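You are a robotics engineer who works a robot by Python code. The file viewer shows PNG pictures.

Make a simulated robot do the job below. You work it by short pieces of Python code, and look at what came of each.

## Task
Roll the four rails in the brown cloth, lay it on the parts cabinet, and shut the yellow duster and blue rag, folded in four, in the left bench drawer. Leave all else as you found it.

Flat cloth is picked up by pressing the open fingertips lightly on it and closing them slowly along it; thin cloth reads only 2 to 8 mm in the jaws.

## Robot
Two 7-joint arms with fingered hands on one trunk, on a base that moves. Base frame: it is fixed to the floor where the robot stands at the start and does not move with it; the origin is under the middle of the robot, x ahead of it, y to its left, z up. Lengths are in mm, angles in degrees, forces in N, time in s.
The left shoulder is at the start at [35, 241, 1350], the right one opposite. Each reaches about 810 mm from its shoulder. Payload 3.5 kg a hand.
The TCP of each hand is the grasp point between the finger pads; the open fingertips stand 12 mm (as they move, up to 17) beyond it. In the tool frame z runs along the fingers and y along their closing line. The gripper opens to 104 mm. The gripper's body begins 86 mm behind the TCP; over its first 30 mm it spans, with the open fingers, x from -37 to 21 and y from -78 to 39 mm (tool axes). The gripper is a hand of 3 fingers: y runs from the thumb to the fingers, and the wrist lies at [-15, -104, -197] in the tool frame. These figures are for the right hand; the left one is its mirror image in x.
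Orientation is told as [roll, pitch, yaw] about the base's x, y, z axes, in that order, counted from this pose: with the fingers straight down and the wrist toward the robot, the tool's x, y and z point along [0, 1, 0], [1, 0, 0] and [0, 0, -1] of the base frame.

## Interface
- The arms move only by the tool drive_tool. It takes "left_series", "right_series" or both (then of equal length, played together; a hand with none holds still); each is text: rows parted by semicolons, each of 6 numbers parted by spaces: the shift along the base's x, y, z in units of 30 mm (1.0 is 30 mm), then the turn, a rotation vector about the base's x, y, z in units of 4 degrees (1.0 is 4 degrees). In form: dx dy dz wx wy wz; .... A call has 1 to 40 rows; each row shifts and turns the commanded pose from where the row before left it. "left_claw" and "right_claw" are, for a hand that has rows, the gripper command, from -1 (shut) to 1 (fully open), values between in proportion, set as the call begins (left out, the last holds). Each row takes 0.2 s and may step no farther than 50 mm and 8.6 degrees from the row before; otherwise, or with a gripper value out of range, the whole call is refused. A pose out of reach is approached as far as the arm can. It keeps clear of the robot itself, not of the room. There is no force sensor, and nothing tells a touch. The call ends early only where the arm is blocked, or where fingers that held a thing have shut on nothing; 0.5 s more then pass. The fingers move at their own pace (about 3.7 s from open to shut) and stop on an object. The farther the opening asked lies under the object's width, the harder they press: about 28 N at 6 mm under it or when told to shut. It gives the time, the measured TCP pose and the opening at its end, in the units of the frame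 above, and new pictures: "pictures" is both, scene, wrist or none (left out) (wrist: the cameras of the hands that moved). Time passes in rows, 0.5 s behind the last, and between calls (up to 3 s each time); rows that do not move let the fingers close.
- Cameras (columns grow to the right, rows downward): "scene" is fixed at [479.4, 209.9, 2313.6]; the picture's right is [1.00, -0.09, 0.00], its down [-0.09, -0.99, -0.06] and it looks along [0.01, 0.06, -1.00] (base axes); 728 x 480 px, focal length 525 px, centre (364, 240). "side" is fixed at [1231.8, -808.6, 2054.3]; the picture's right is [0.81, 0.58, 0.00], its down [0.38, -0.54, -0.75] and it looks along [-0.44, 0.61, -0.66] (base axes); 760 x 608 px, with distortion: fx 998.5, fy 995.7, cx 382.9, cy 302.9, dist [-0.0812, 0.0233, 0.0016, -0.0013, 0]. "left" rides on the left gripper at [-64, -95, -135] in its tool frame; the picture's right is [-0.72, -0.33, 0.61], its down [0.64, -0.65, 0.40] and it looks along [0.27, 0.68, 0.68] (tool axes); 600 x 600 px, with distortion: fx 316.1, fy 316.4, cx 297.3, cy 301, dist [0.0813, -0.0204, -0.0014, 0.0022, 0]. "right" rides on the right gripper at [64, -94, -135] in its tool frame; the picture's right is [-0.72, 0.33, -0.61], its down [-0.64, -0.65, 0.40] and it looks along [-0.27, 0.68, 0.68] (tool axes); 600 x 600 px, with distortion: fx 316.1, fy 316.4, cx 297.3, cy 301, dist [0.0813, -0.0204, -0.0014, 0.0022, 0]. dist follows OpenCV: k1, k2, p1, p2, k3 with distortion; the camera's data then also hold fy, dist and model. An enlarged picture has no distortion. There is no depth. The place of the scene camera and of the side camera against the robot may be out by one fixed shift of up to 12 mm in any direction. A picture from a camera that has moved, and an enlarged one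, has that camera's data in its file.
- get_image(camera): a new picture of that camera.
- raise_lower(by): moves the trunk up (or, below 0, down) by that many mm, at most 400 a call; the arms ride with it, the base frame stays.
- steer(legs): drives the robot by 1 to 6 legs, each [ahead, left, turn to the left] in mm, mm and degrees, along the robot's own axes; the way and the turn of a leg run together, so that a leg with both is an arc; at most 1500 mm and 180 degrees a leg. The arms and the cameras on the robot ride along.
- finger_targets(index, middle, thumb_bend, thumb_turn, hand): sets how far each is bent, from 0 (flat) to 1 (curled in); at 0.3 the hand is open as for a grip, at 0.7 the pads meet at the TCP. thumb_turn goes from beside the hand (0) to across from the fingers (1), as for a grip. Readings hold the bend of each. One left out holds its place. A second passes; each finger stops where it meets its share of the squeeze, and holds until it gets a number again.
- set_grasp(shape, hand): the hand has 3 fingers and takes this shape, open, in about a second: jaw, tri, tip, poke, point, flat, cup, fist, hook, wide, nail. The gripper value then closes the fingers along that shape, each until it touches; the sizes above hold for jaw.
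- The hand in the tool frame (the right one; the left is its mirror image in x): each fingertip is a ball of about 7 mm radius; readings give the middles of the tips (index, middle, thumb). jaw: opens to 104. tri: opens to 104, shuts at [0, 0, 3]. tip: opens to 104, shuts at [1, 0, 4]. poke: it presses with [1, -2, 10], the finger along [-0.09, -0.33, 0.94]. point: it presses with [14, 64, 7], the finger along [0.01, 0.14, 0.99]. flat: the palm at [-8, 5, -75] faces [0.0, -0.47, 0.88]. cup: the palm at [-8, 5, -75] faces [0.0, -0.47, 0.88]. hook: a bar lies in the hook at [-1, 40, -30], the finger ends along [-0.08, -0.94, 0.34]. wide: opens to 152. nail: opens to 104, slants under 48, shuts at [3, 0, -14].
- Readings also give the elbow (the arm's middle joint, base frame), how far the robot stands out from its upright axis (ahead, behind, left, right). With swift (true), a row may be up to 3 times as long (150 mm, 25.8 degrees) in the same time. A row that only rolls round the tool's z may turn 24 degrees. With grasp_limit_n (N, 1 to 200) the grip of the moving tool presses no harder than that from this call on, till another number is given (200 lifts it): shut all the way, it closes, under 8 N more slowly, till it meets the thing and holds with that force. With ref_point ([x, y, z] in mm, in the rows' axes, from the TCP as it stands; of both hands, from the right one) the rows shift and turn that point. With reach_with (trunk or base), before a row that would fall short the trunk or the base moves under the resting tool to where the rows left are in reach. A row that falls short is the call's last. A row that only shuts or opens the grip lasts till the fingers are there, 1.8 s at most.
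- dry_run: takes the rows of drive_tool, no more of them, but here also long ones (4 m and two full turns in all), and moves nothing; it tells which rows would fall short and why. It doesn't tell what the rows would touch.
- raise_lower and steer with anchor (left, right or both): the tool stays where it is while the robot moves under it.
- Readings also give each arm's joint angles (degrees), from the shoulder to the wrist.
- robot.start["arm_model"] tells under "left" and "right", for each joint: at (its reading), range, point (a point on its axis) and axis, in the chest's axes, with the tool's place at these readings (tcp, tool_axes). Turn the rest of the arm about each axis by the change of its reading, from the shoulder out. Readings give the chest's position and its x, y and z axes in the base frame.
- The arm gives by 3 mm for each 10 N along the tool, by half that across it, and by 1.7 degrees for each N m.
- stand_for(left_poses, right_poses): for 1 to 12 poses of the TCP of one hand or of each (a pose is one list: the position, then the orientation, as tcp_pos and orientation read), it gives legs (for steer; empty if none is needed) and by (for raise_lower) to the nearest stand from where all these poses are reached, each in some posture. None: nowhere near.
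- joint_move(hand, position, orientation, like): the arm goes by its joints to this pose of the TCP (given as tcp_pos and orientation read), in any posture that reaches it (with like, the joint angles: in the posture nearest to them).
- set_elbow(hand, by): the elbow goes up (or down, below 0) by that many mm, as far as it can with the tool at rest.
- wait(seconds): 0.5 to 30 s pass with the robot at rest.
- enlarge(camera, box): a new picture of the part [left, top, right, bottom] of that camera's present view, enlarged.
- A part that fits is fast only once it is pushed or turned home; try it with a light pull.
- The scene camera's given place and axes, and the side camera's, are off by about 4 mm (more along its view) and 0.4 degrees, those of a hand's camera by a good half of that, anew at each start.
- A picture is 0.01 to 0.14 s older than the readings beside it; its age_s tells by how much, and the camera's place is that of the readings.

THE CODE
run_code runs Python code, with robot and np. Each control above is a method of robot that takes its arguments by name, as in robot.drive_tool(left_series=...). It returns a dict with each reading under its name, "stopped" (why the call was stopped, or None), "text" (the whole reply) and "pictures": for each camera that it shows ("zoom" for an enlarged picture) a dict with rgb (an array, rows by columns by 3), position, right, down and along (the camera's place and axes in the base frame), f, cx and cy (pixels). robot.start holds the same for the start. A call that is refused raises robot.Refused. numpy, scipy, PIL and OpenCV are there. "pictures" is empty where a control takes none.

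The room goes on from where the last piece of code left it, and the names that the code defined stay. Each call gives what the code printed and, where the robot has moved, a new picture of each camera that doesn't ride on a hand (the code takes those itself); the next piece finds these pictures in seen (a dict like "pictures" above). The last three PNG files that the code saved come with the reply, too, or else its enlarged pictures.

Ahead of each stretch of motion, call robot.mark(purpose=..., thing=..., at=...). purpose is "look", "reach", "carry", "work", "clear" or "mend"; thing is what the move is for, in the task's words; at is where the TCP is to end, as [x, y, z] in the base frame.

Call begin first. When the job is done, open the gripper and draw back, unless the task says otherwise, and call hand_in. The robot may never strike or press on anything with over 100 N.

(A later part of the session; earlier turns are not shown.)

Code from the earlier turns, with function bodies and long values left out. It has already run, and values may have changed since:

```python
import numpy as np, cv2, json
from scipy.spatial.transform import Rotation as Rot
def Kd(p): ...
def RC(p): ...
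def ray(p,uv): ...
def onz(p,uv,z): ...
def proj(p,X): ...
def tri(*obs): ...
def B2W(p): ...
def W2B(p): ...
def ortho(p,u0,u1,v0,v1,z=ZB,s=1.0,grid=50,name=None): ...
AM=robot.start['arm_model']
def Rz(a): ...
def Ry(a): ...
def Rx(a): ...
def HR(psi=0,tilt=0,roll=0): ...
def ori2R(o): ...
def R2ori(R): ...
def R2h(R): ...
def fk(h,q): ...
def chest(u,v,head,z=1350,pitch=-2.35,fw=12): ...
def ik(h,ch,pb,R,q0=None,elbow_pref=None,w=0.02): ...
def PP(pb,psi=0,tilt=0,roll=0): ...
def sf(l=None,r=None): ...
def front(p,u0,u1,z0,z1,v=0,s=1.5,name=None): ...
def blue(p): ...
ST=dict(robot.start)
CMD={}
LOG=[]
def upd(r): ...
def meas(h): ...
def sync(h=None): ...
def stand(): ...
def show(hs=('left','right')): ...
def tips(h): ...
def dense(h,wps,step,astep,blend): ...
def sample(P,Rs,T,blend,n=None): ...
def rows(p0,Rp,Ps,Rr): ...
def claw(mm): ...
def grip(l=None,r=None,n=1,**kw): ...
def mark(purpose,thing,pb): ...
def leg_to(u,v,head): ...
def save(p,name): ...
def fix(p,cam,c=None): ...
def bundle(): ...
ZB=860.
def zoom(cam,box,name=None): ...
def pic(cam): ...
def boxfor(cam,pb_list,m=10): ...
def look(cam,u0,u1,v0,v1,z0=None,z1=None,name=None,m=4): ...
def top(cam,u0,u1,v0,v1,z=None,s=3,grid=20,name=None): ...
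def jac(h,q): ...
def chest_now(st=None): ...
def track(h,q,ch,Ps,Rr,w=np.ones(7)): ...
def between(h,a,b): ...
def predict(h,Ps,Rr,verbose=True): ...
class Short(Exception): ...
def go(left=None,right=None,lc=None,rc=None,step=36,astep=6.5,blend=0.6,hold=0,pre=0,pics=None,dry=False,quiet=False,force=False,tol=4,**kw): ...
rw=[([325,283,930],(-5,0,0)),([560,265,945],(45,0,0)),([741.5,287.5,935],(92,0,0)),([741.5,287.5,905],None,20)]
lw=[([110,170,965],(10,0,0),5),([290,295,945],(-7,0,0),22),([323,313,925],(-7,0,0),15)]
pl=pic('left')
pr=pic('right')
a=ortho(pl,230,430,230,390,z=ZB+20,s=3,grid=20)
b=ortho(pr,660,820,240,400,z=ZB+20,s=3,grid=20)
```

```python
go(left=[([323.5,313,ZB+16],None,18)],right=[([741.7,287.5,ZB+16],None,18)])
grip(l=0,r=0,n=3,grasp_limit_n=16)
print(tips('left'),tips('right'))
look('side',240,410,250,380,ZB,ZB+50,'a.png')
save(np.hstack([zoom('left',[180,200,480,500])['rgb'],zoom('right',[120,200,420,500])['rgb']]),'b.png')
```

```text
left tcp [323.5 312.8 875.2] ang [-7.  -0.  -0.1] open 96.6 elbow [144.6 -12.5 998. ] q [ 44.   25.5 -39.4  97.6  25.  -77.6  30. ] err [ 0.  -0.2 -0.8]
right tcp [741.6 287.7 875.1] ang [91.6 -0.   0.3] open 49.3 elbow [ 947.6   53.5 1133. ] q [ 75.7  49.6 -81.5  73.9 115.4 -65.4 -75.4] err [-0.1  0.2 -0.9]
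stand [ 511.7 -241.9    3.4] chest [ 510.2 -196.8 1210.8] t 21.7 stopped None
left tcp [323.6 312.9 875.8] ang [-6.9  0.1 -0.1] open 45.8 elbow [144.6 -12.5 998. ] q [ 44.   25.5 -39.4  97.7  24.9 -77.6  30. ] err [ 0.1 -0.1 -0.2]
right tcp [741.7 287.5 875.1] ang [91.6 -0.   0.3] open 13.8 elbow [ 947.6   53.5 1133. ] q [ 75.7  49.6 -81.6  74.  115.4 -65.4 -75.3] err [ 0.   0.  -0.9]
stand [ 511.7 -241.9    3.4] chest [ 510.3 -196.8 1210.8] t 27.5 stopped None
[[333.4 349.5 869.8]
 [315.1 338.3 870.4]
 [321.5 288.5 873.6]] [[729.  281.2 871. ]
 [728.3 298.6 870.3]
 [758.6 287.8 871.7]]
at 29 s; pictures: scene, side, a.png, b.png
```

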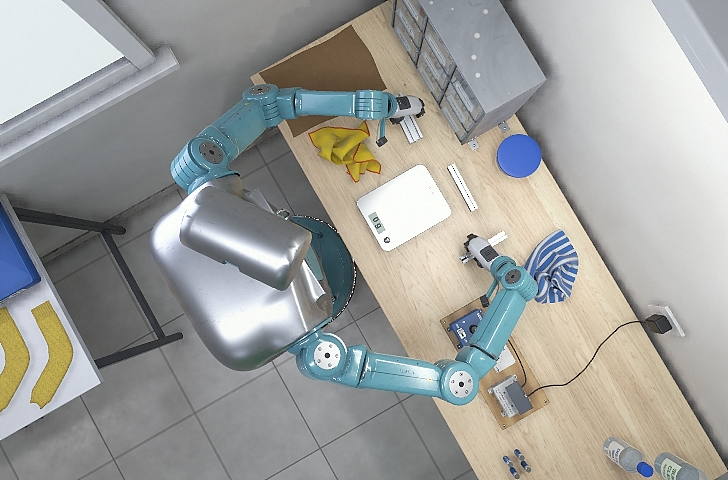

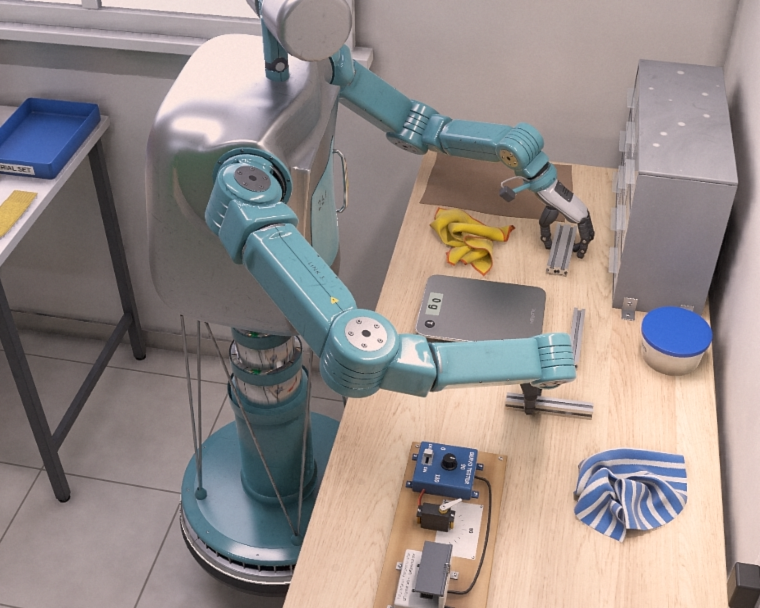

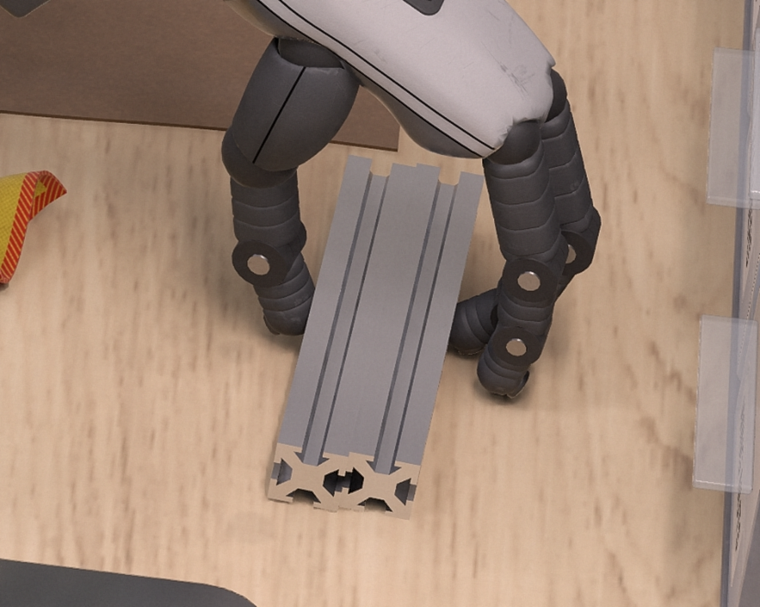

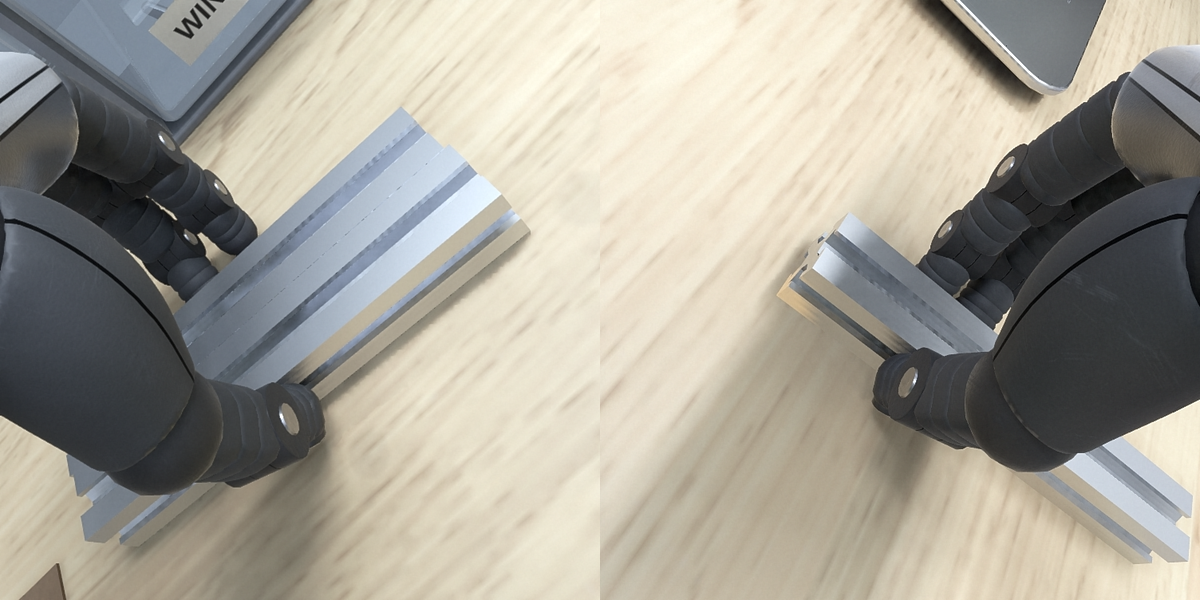

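```python
def elast(L,c,mu=0.6,H=42.,ds=4.,T=30000):
    n=int(round(L/ds)); ds=L/n
    # clamp at (0,0), heading +x ; box occupies x in[-42,0], z in[0,H]
    s=np.arange(n+1)*ds; pts=[]
    path=np.array([[0,0],[5,1],[7,8],[4,H-6],[1,H],[-6,H+2],[-44,H+1],[-50,H-10],[-50,0]]); d=np.r_[0,np.cumsum(np.linalg.norm(np.diff(path,axis=0),axis=1))]
    X=np.stack([np.interp(s,d,path[:,0]),np.interp(s,d,path[:,1])],1); X=np.vstack([[-ds,0],X])
    B=c**3; ks=B/ds**3*8; V=np.zeros_like(X); m=ds; dt=0.25*np.sqrt(m/(ks+4*B/ds**3)); dam=0.15
    for it in range(T):
        F=np.zeros_like(X); F[:,1]-=ds
        e=np.diff(X,axis=0); l=np.linalg.norm(e,axis=1,keepdims=True); t=e/l; f=ks*(l-ds)*t; F[:-1]+=f; F[1:]-=f
        th=np.arctan2(t[:-1,0]*t[1:,1]-t[:-1,1]*t[1:,0],(t[:-1]*t[1:]).sum(1)); M=(B*th/ds)[:,None]; nn=np.stack([-t[:,1],t[:,0]],1)/l
        F[2:]-=M*nn[1:]; F[1:-1]+=M*(nn[1:]+nn[:-1]); F[:-2]-=M*nn[:-1]
        V+=dt*(F/m-dam*V); V[:2]=0; Xn=X+dt*V
        for i in np.where((Xn[:,1]<0)|((Xn[:,0]<0)&(Xn[:,0]>-42)&(Xn[:,1]<H)))[0]:
            if i<2: continue
            x,z=Xn[i]
            if z<0: a,pen,sg=1,-z,1
            else: a,pen,sg=min([(1,H-z,1),(0,-x,1),(0,x+42,-1)],key=lambda q:q[1])
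            Xn[i,a]+=sg*pen; sl=Xn[i,1-a]-X[i,1-a]; Xn[i,1-a]-=np.sign(sl)*min(abs(sl),mu*pen)
        V=(Xn-X)/dt; X=Xn
    return X
for c in (10,14,18,22):
    print(c,[(L,np.round(elast(L,c,T=14000)[-1]).tolist()) for L in (80,90,100,112)])
a,p=top('scene',-20,240,0,340,ZB+1,3,name='a.png')
```

```text
10 [(80, [-31.0, 42.0]), (90, [-41.0, 42.0]), (100, [-49.0, 36.0]), (112, [-48.0, 19.0])]
14 [(80, [-31.0, 42.0]), (90, [-42.0, 42.0]), (100, [-50.0, 38.0]), (112, [-53.0, 23.0])]
18 [(80, [-30.0, 42.0]), (90, [-43.0, 41.0]), (100, [-49.0, 41.0]), (112, [-57.0, 26.0])]
22 [(80, [-18.0, 50.0]), (90, [-42.0, 41.0]), (100, [-46.0, 41.0]), (112, [-59.0, 30.0])]
at 31 s; pictures: a.png
```

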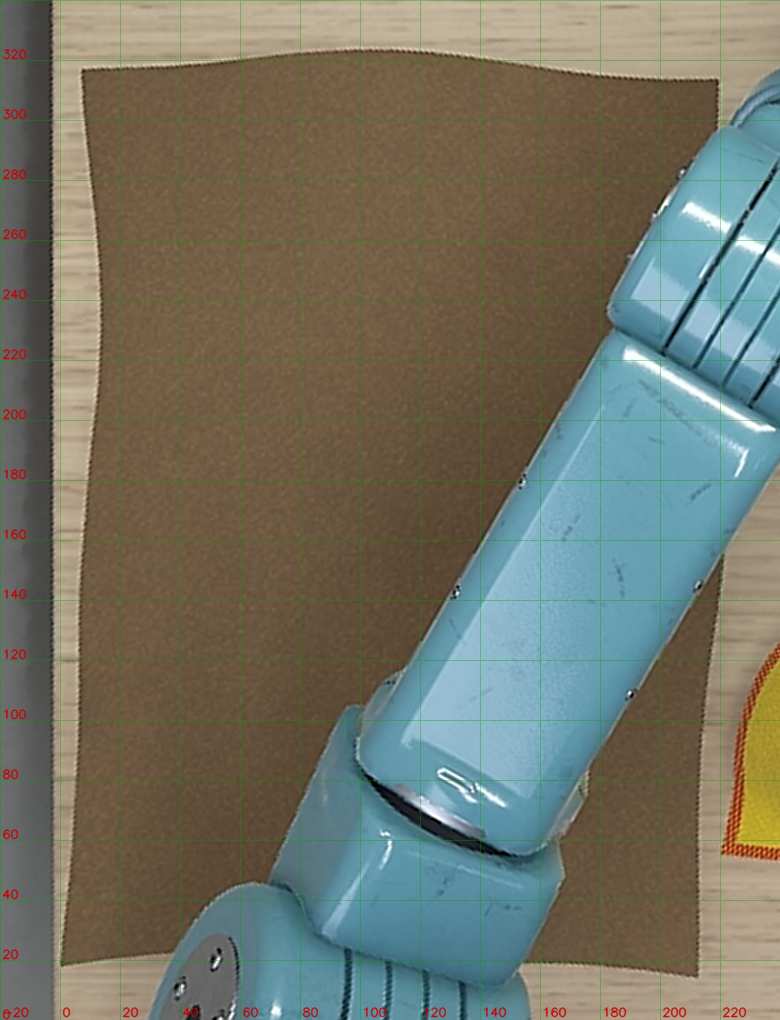

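```python
lw=[([323.5,313,ZB+55],None,14),([200,250,ZB+75],(-3,0,0)),([114,207,ZB+45],(-1,0,0))]
rw=[([741.7,287.5,ZB+60],None,14),([620,340,ZB+75],(30,0,0)),([539,398,ZB+50],(-2,0,0)),([539,399,ZB+16],None,14)]
go(left=lw,right=rw,dry=True)
mark('carry','first pair of rails to the brown cloth; crosswise rail to its partner',[114,207,ZB+18])
go(left=[([323.5,313,ZB+50],None,12)],right=[([741.7,287.5,ZB+50],None,12)])
print(tips('left'),tips('right'))
look('side',240,410,250,380,ZB+10,ZB+70,'a.png')
hl=zoom('left',[180,200,480,500]); hr=zoom('right',[150,230,450,530])
save(np.hstack([hl['rgb'],hr['rgb']]),'b.png')
```

```text
22 rows: ['every row is in reach']
left pred elbow end [   5.5 -158.6 1062.5] leftmost [   5.5 -158.6 1062.5] lowest z 999 q end [ 14.9  60.9 -10.5 115.9  48.  -67.   25.3] err 0.2
right pred elbow end [ 769.4  129.5 1130.9] leftmost [ 769.4  129.5 1130.9] lowest z 1131 q end [ 82.4  12.6 -92.5  66.8  43.1 -64.1  72.7] err 0.2
left tcp [323.4 312.5 908.9] ang [-6.9 -0.  -0.1] open 45.4 elbow [ 143.4   -3.2 1009. ] q [ 46.7  25.6 -38.2 100.3  27.  -82.6  30.1] err [-0.1 -0.5 -1.1]
right tcp [741.4 287.1 909.1] ang [91.6 -0.   0.4] open 13.8 elbow [ 953.5   52.  1150. ] q [ 79.8  51.3 -82.4  77.  116.3 -67.4 -72.2] err [-0.3 -0.4 -0.9]
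stand [ 511.7 -241.9    3.4] chest [ 510.2 -197.  1211.8] t 34.6 stopped None
[[333.2 349.1 902.8]
 [314.7 337.  903.8]
 [320.3 286.4 906. ]] [[729.6 280.6 904.1]
 [727.9 298.3 904.3]
 [758.3 287.4 905.7]]
at 36 s; pictures: scene, side, a.png, b.png
```

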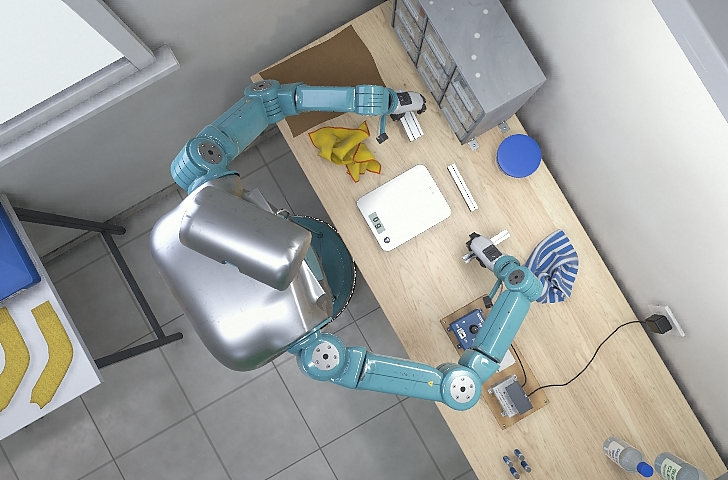

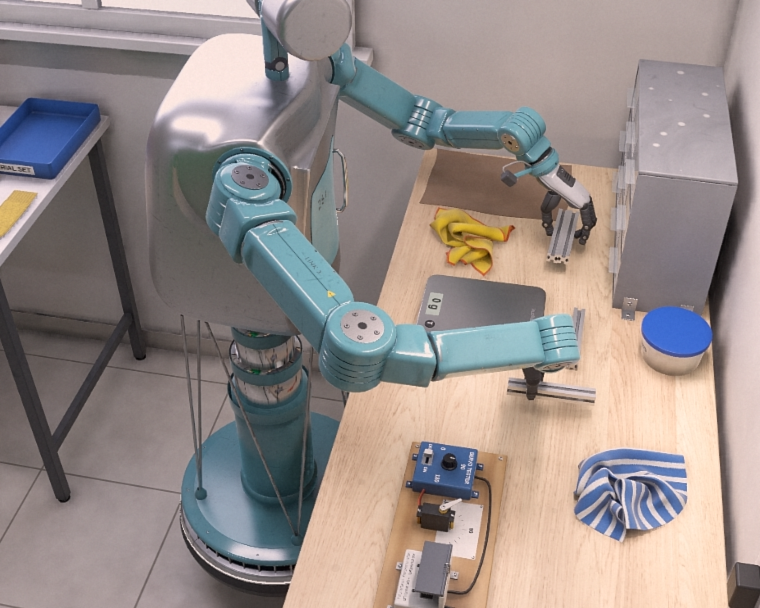

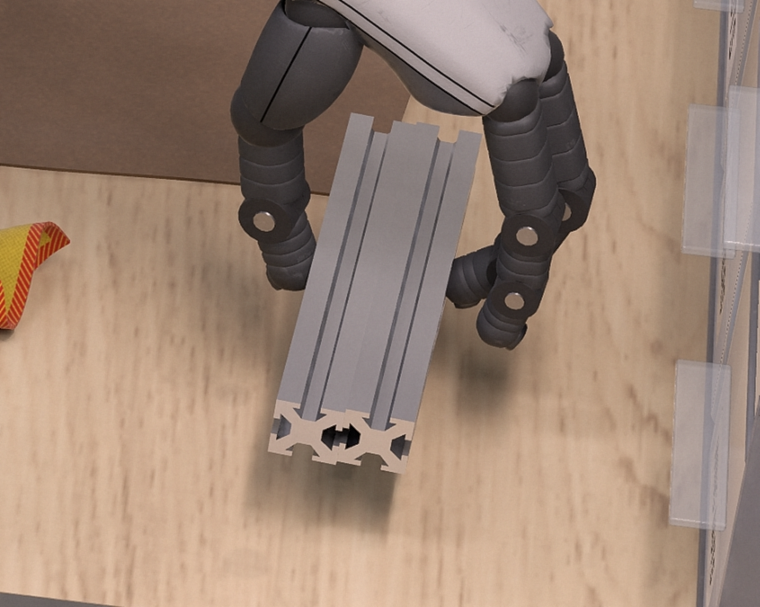

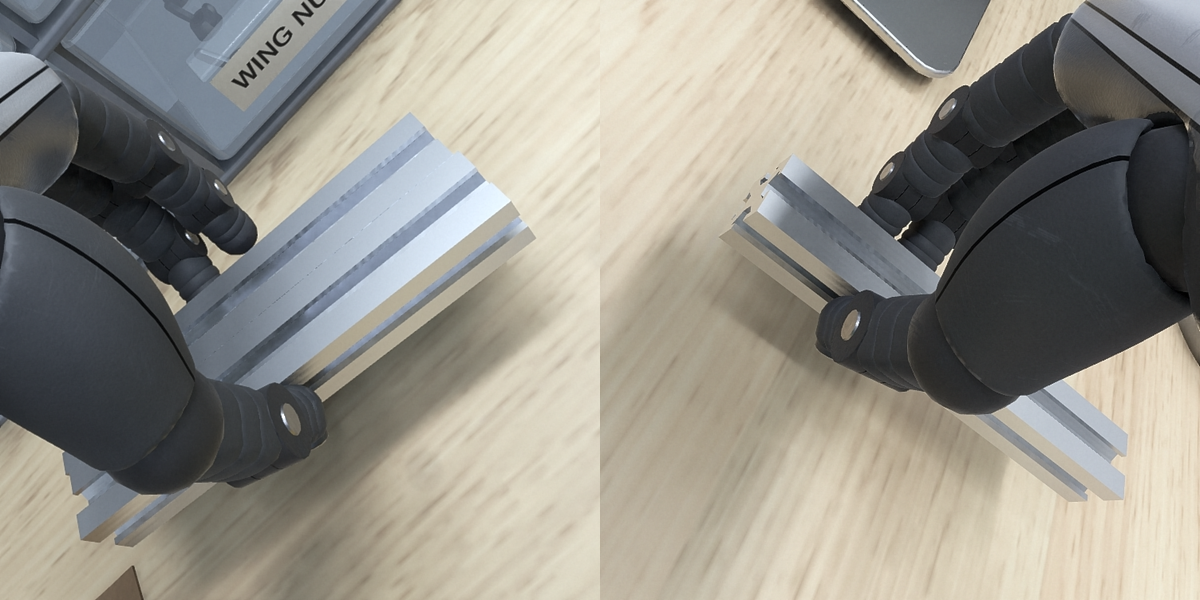

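```python
def swivel(h,q,dz,ch=None):
    ch=ch or chest_now(); q=np.array(q,float); p0,R0_,J,ps=jac(h,q); z0=(ch[0]+ch[1]@ps[3])[2]; rg=np.array(AM[h]['range'])
    for it in range(400):
        p,R,J,ps=jac(h,q); z=(ch[0]+ch[1]@ps[3])[2]
        if abs(z-z0)>=abs(dz): break
        n=np.linalg.svd(J)[2][-1]; z2=(ch[0]+ch[1]@jac(h,q+n*0.1)[3][3])[2]
        if abs(z2-z)<2e-3: break
        qn=q+n*0.5*np.sign((z2-z)*dz)+np.degrees(np.linalg.pinv(J)@np.r_[p0-p,Rot.from_matrix(R0_@R.T).as_rotvec()*300])
        if (qn<rg[:,0]).any() or (qn>rg[:,1]).any(): break
        q=qn
    return q,W2B(ch[0]+ch[1]@jac(h,q)[3][3])
lw=[([200,250,ZB+70],(-3,0,0)),([114,207,ZB+45],(-1,0,0)),([114,207,ZB+17],None,14)]
Ps,Rr=sample(*dense('left',lw,36,6.5,.6),.6)
for dz in (0,-10,-20,-30,-40):
    q,e=swivel('left',ST['left_joint angles'],dz); o=track('left',q,chest_now(),Ps,Rr)
    print(dz,e,q,'->',o[-1][1][3],o[-1][0])
g=look('side',240,410,250,380,ZB+10,ZB+70)
cs=[]
for o in [[(g,(279,400)),(hl,(513,201))],[(g,(416,420)),(hl,(411,112))],[(g,(351,112)),(hl,(80,515))]]:
    X,e=tri(*o); cs.append(W2B(X)); print(W2B(X),e)
```

```text
0 [ 143.    -2.9 1008.5] [ 46.7  25.6 -38.2 100.3  27.  -82.6  30.1] -> [  11.  -162.5 1053. ] [ 12.9  59.1 -12.3 113.5  45.  -63.2  24.7]
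-10 [155.4  -6.4 998.1] [ 44.5  22.8 -34.1 100.3  24.6 -84.2  26.7] -> [  29.6 -164.3 1025.5] [ 11.   52.4  -5.8 113.5  43.1 -68.3  18.9]
-20 [169.9 -10.  988. ] [ 42.3  19.6 -30.  100.3  21.8 -85.8  23. ] -> [  51.7 -163.1 1000.1] [ 10.5  45.5  -0.3 113.5  40.7 -73.2  13.1]
-30 [186.6 -13.5 978.5] [ 40.3  16.  -25.6 100.3  18.7 -87.3  18.9] -> [  76.  -159.1  978. ] [ 10.8  38.8   4.5 113.5  37.9 -77.8   7.3]
-40 [210.1 -17.7 968.4] [ 38.2  11.1 -20.2 100.3  14.5 -89.   13.4] -> [ 107.7 -150.6  956.1] [ 12.   30.7   9.7 113.5  34.1 -82.9   0.2]
[393.3 286.8 911. ] [0.6, 0.6]
[394.9 326.3 910.9] [0.6, 0.6]
[263.1 298.3 923.9] [0.5, 0.5]
at 38 s; pictures: 093_zoom.png
```

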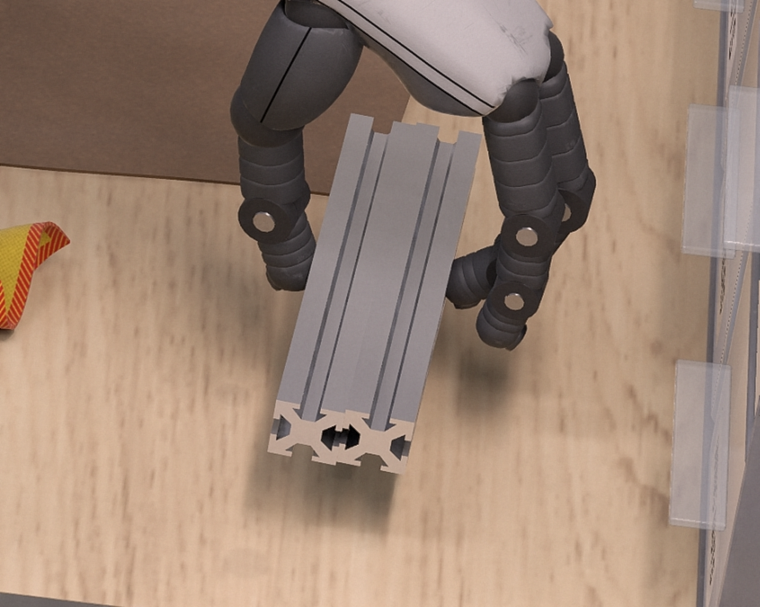

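```python
r=robot.set_elbow(hand='left',by=-22); upd(r); show(['left'])
lw=[([220,262,ZB+68],(-4,0,0)),([113.5,207.5,ZB+48],(-3,0,0)),([113.5,207.5,ZB+30],None,14)]
rw=[([700,305,ZB+66],(70,0,0)),([600,355,ZB+66],(20,0,0)),([539,398,ZB+52],(-2,0,0)),([539,398,ZB+40],None,14)]
go(left=lw,right=rw,dry=True)
go(left=lw,right=rw)
a,_=top('scene',470,680,320,480,ZB+45,3.5); b,_=top('scene',10,220,120,280,ZB+35,3.5)
save(np.hstack([b,a]),'a.png')
g=look('side',490,660,330,480,ZB,ZB+70,'b.png')
hl=zoom('left',[180,200,480,500]); hr=zoom('right',[150,230,450,530])
save(np.hstack([hl['rgb'],hr['rgb']]),'c.png')
```

```text
left tcp [323.3 312.6 908.8] ang [-7.  -0.1 -0.2] open 45.1 elbow [168.2  -8.9 989. ] q [ 42.7  20.  -30.3 100.3  22.2 -85.8  23.4] err [-0.2 -0.4 -1.2]
stand [ 511.7 -241.9    3.4] chest [ 510.  -196.6 1211. ] t 40.5 stopped None
18 rows: ['every row is in reach']
left pred elbow end [  44.2 -159.8 1007.7] leftmost [  42.4 -155.9 1010.3] lowest z 988 q end [ 11.6  47.5  -0.  114.1  43.9 -74.   12. ] err 0.1
right pred elbow end [ 774.7  132.9 1146. ] leftmost [ 774.7  132.9 1146. ] lowest z 1146 q end [ 85.3  13.7 -92.8  69.6  45.5 -66.2  72.9] err 0.2
left tcp [113.3 207.7 889.1] ang [-2.9  0.2 -0. ] open 45.1 elbow [  45.  -160.7 1007. ] q [ 11.4  47.4   0.1 114.   43.8 -73.7  11.8] err [-0.2  0.2 -0.9]
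right tcp [538.3 397.5 898.6] ang [-2.1  0.2 -0.1] open 13.4 elbow [ 774.4  131.6 1142. ] q [ 84.5  13.5 -91.8  69.6  44.4 -66.7  72.7] err [-0.7 -0.5 -1.4]
stand [ 511.7 -241.9    3.4] chest [ 510.1 -196.7 1210.9] t 45.1 stopped None
at 47 s; pictures: scene, side, a.png, b.png, c.png
```

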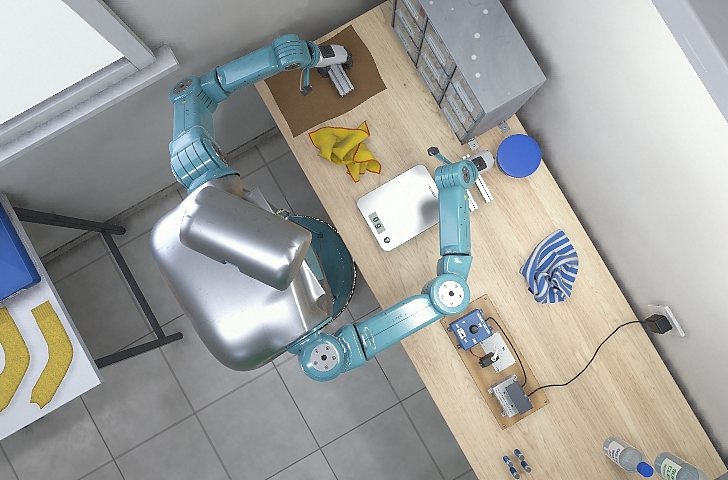

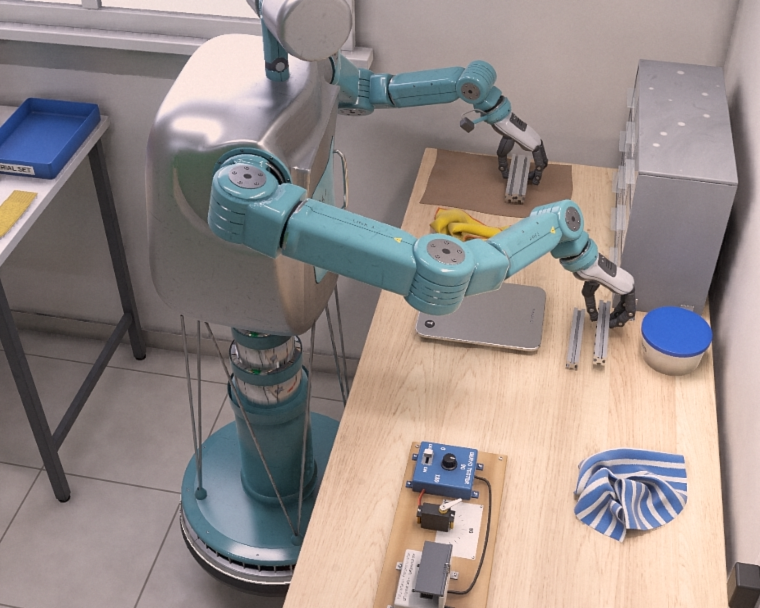

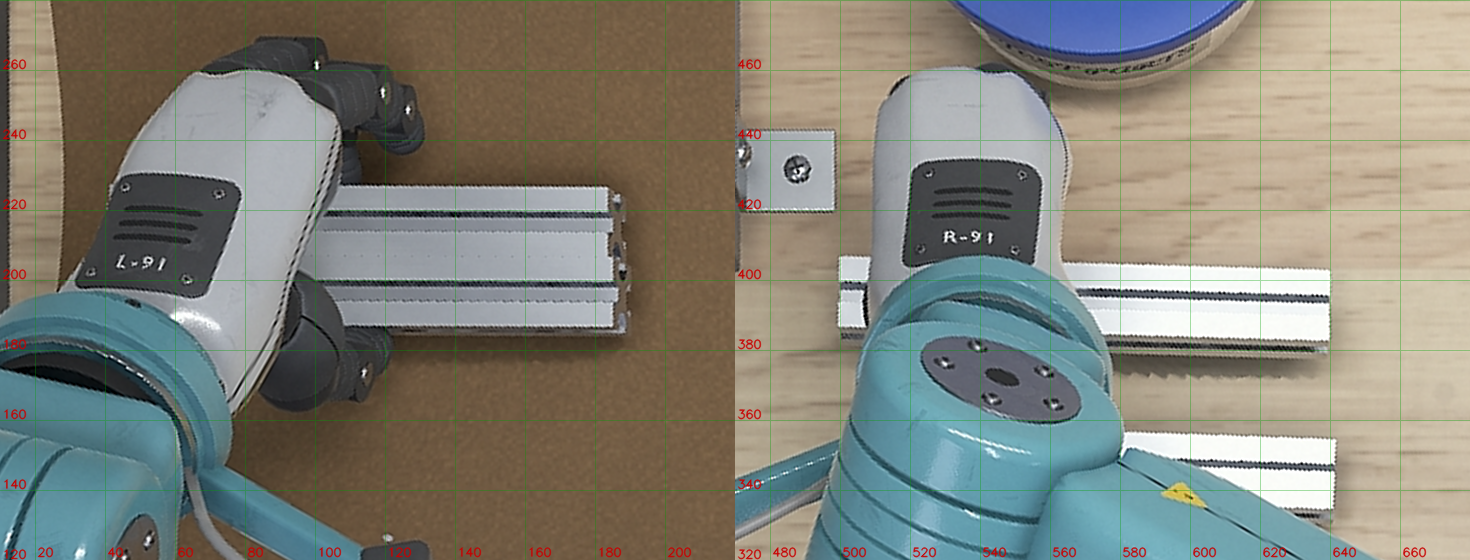

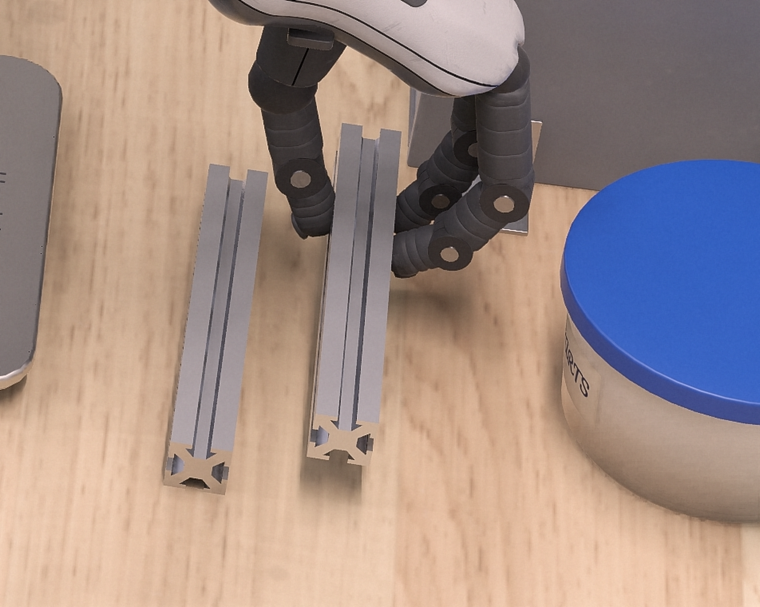

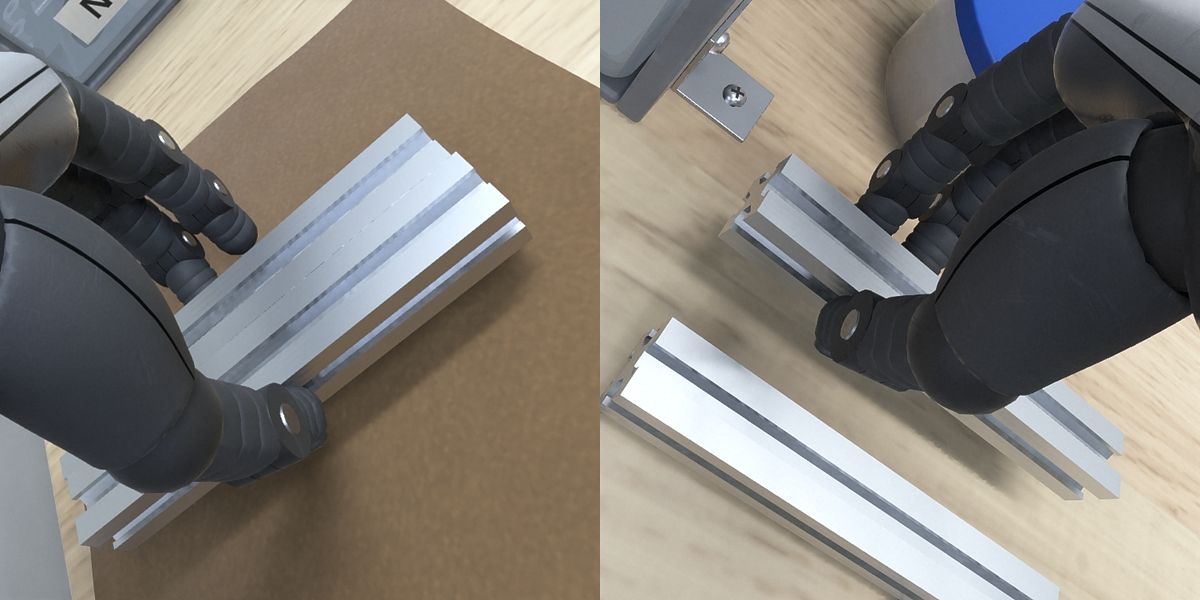

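```python
go(left=[([113.5,207.5,ZB+18.5],None,8)],right=[([540,399.5,ZB+16.7],None,12)],tol=2.5)
mark('clear','rails',[113.5,207.5,ZB+18.5])
grip(l=54,r=25)
print(tips('left'),tips('right'))
look('side',20,220,150,330,ZB,ZB+50,'a.png')
g=look('side',490,660,330,480,ZB,ZB+70,'b.png')
lw=[([113.5,207.5,ZB+60],None,16),([330,270,ZB+85],(-2,0,0)),([571,374,ZB+70],(-2,0,0)),([571,374,ZB+16],None,14)]
rw=[([540,399.5,ZB+65],None,16),([640,300,ZB+130],(10,0,0)),([800,130,ZB+130],(20,0,0))]
go(left=lw,right=rw,dry=True)
```

```text
left tcp [113.2 208.  876.8] ang [-3.1  0.2 -0.1] open 45.1 elbow [  47.3 -162.8 1003. ] q [ 10.6  46.7  -0.4 112.8  43.  -72.   11.2] err [-0.3  0.5 -1.7]
right tcp [539.6 399.6 875.4] ang [-2.   0.3 -0.2] open 13.4 elbow [ 769.5  130.5 1134. ] q [ 83.1  12.6 -94.   66.9  43.6 -63.6  73.5] err [-0.4  0.1 -1.3]
stand [ 511.7 -241.9    3.4] chest [ 510.1 -196.7 1210.6] t 50.6 stopped None
left tcp [113.2 208.  877.5] ang [-2.9  0.2 -0. ] open 58.9 elbow [  47.3 -162.8 1003. ] q [ 10.6  46.7  -0.4 112.9  43.  -72.   11.2] err [-0.3  0.5 -1. ]
right tcp [539.7 399.4 875.4] ang [-2.1  0.2 -0.1] open 22.7 elbow [ 769.5  130.5 1134. ] q [ 83.1  12.6 -94.   66.9  43.6 -63.6  73.5] err [-0.3 -0.1 -1.3]
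stand [ 511.7 -241.9    3.4] chest [ 510.2 -196.8 1210.6] t 52.3 stopped None
[[121.5 249.6 873.6]
 [104.2 243.  874. ]
 [111.2 173.4 874.7]] [[534.8 418.4 871.5]
 [551.2 419.2 872. ]
 [538.2 378.7 872.4]]
22 rows: ['right hand would fall short: row 20, 21 (row 20: joint 4 at its end (1 is at the shoulder); short by 8.0 mm and 0.0 degrees; the last pose is in reach with the trunk moved by 50.0 mm; with reach_with the robot looks for a place from which the rows are in reach)']
left pred elbow end [ 371.9   56.3 1067.3] leftmost [  40.  -152.8 1013.4] lowest z 987 q end [ 62.8 -18.9 -47.3  44.8   4.  -68.8  44.4] err 0.2
right pred elbow end [1051.8 -149.8 1206.4] leftmost [ 770.5  130.7 1135.6] lowest z 1136 q end [ 95.5  96.4 -93.9 142.7  66.2 -55.3  36.3] err 10.8
at 52 s; pictures: scene, side, a.png, b.png
```

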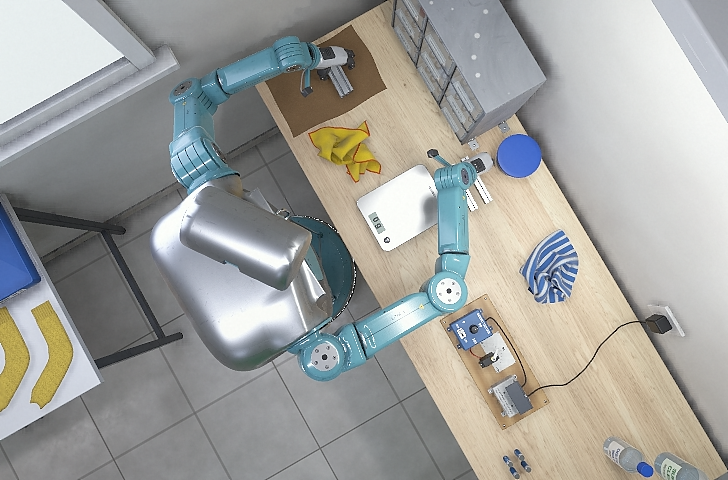

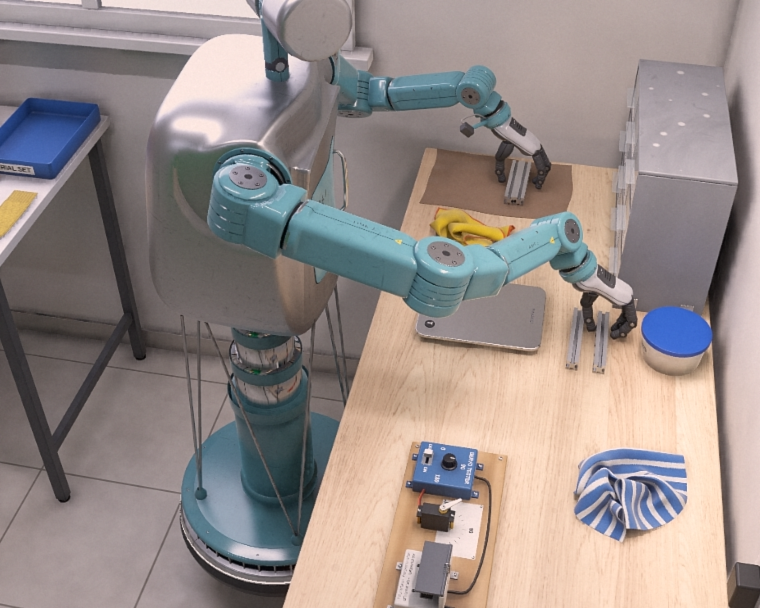

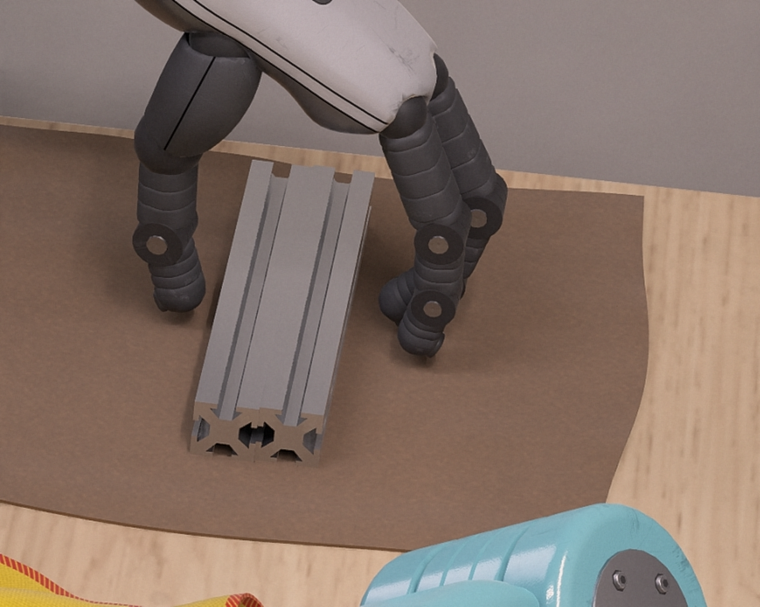

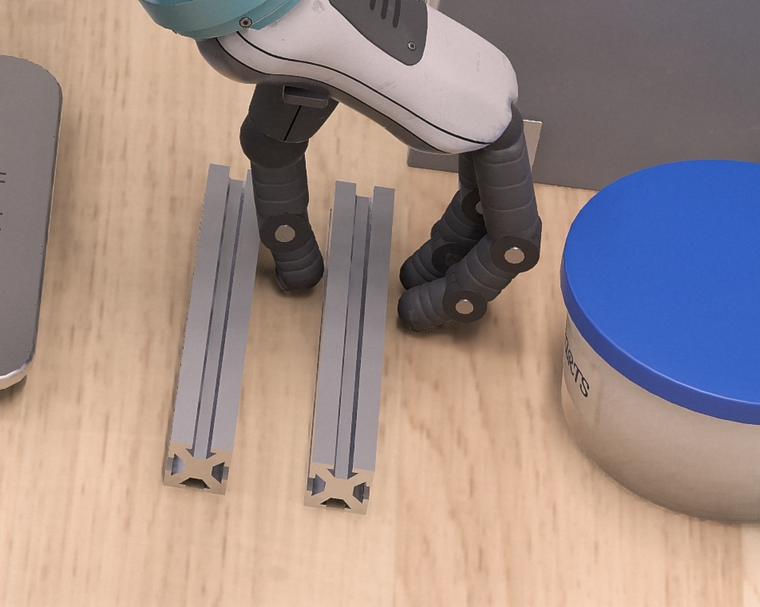

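```python
mark('reach','second pair of rails',[571,375,ZB+17])
lw=[([113.5,207.5,ZB+58],None,14),([200,225,ZB+75],(-2,0,0),25),([500,315,ZB+75],(-2,0,0)),([572,374,ZB+62],(-2,0,0)),([572,375,ZB+45],None,14)]
rw=[([540,399,ZB+62],None,18),([660,330,ZB+100],(20,0,0)),([830,270,ZB+100],(50,0,0)),([835,268,ZB+100],None,1)]
if go(left=lw,right=rw,dry=True):
    go(left=lw,right=rw,lc=claw(82))
    print(tips('left'))
    pl=pic('left'); ortho(pl,480,680,320,470,z=ZB+20,s=4,grid=20,name='a.png')
    top('scene',-10,240,130,340,ZB+21.5,4,name='b.png')
    go(left=[([572,375,ZB+17.5],None,14)],dry=True)
```

```text
21 rows: ['every row is in reach']
left pred elbow end [ 370.5   61.1 1074.9] leftmost [  40.4 -154.8 1012.7] lowest z 983 q end [ 64.6 -18.7 -46.2  48.1   4.9 -73.1  43.4] err 0.2
right pred elbow end [1027.9  -44.9 1193.9] leftmost [ 770.9  130.9 1136.5] lowest z 1136 q end [ 89.   75.8 -89.8 100.  104.2 -49.2 -29.6] err 0.2
left tcp [571.9 374.9 904.5] ang [-1.9  0.2  0.1] open 83.2 elbow [ 346.2   82.  1106. ] q [ 74.1 -12.9 -70.   48.1  26.7 -69.7  55.8] err [-0.1 -0.1 -0.5]
right tcp [834.6 267.9 958.6] ang [49.8  0.1 -0.1] open 22.7 elbow [1027.7  -46.2 1193. ] q [ 87.7  75.9 -88.8 100.2 103.5 -48.8 -29.2] err [-0.4 -0.1 -1.4]
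stand [ 511.7 -241.9    3.4] chest [ 510.2 -196.9 1211.5] t 56.9 stopped None
[[578.9 423.2 899.9]
 [562.2 423.3 900.3]
 [570.1 325.7 901.8]]
4 rows: ['every row is in reach']
left pred elbow end [ 352.6   77.3 1097.2] leftmost [ 347.    82.1 1105.1] lowest z 1097 q end [ 72.2 -14.1 -71.   44.   25.7 -65.6  55.8] err 0.1
at 57 s; pictures: scene, side, a.png, b.png
```

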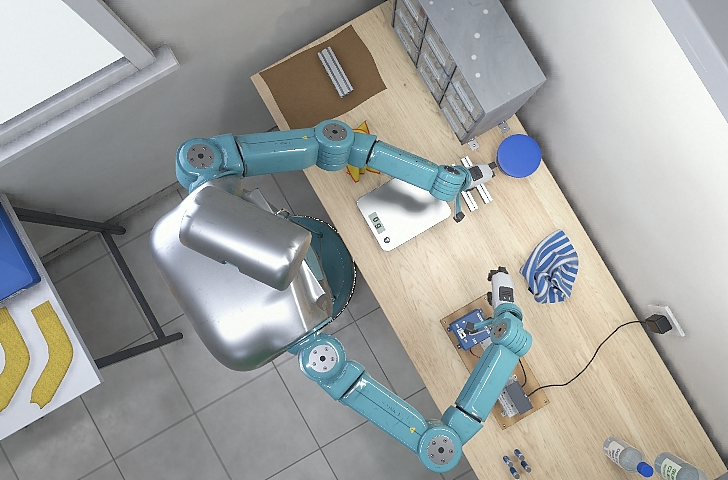

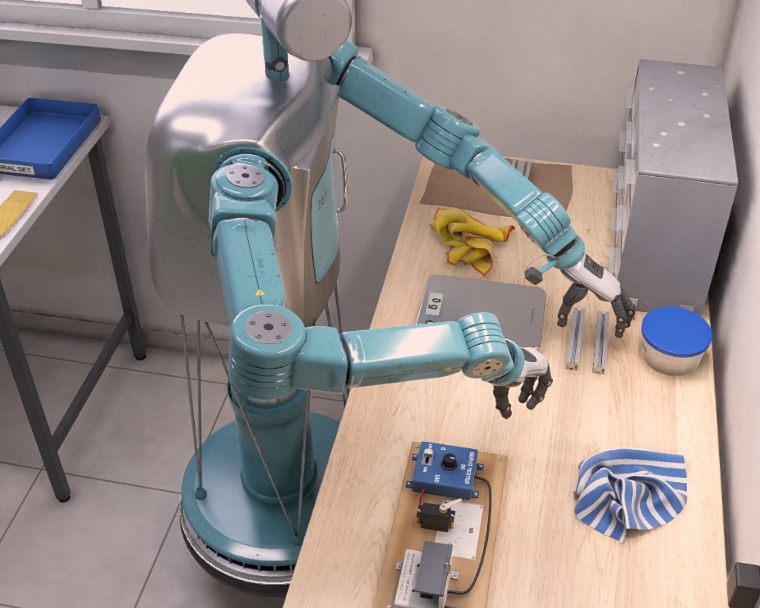

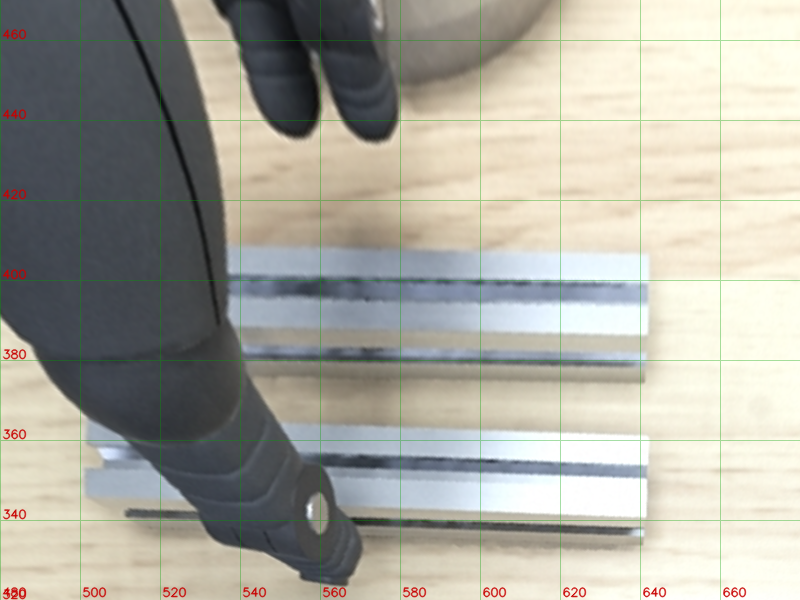

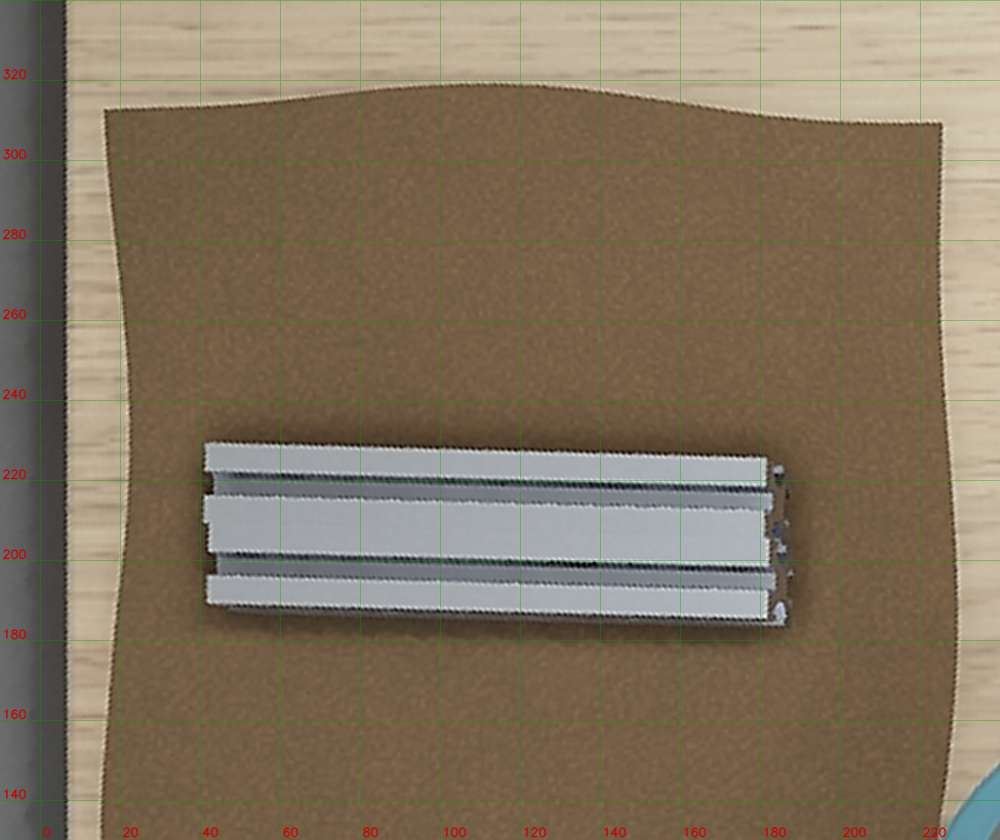

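```python
go(left=[([572.5,375.5,ZB+17.3],None,14)],tol=2.5)
grip(l=0,n=3)
print(tips('left'))
look('side',490,660,330,480,ZB,ZB+70,'a.png')
if 28<ST['left_opening']<50:
    mark('carry','second pair of rails onto the first',[111.5,207.5,ZB+39])
    go(left=[([572.5,373,ZB+52],None,12)])
    g=look('side',490,660,330,430,ZB+20,ZB+70,'b.png'); hl=zoom('left',[180,200,480,500],'c.png')
    print(tips('left'))
```

```text
left tcp [572.8 375.6 876.4] ang [-1.9  0.2  0.1] open 83.2 elbow [ 349.8   82.6 1107. ] q [ 75.4 -13.4 -78.8  43.7  32.3 -63.7  59.4] err [ 0.3  0.1 -0.9]
stand [ 511.7 -241.9    3.4] chest [ 510.2 -196.7 1210.5] t 58.0 stopped None
left tcp [572.8 375.5 876.5] ang [-1.9  0.2 -0. ] open 31.7 elbow [ 349.8   82.6 1107. ] q [ 75.4 -13.4 -78.7  43.8  32.3 -63.8  59.4] err [ 0.3 -0.  -0.8]
stand [ 511.7 -241.9    3.4] chest [ 510.2 -196.8 1210.6] t 63.6 stopped None
[[579.3 396.3 872.4]
 [562.6 396.4 872.4]
 [573.  347.5 873.5]]
left tcp [571.9 372.9 910.9] ang [-1.9  0.2  0. ] open 31.7 elbow [ 335.4   94.6 1134. ] q [ 81.9 -10.6 -85.3  50.1  40.9 -66.6  63.3] err [-0.6 -0.1 -1.1]
stand [ 511.7 -241.9    3.4] chest [ 510.2 -196.8 1210.8] t 65.8 stopped None
[[578.4 393.7 906.8]
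 [561.7 393.8 906.8]
 [572.3 344.9 908.3]]
at 67 s; pictures: scene, side, a.png, b.png, c.png
```

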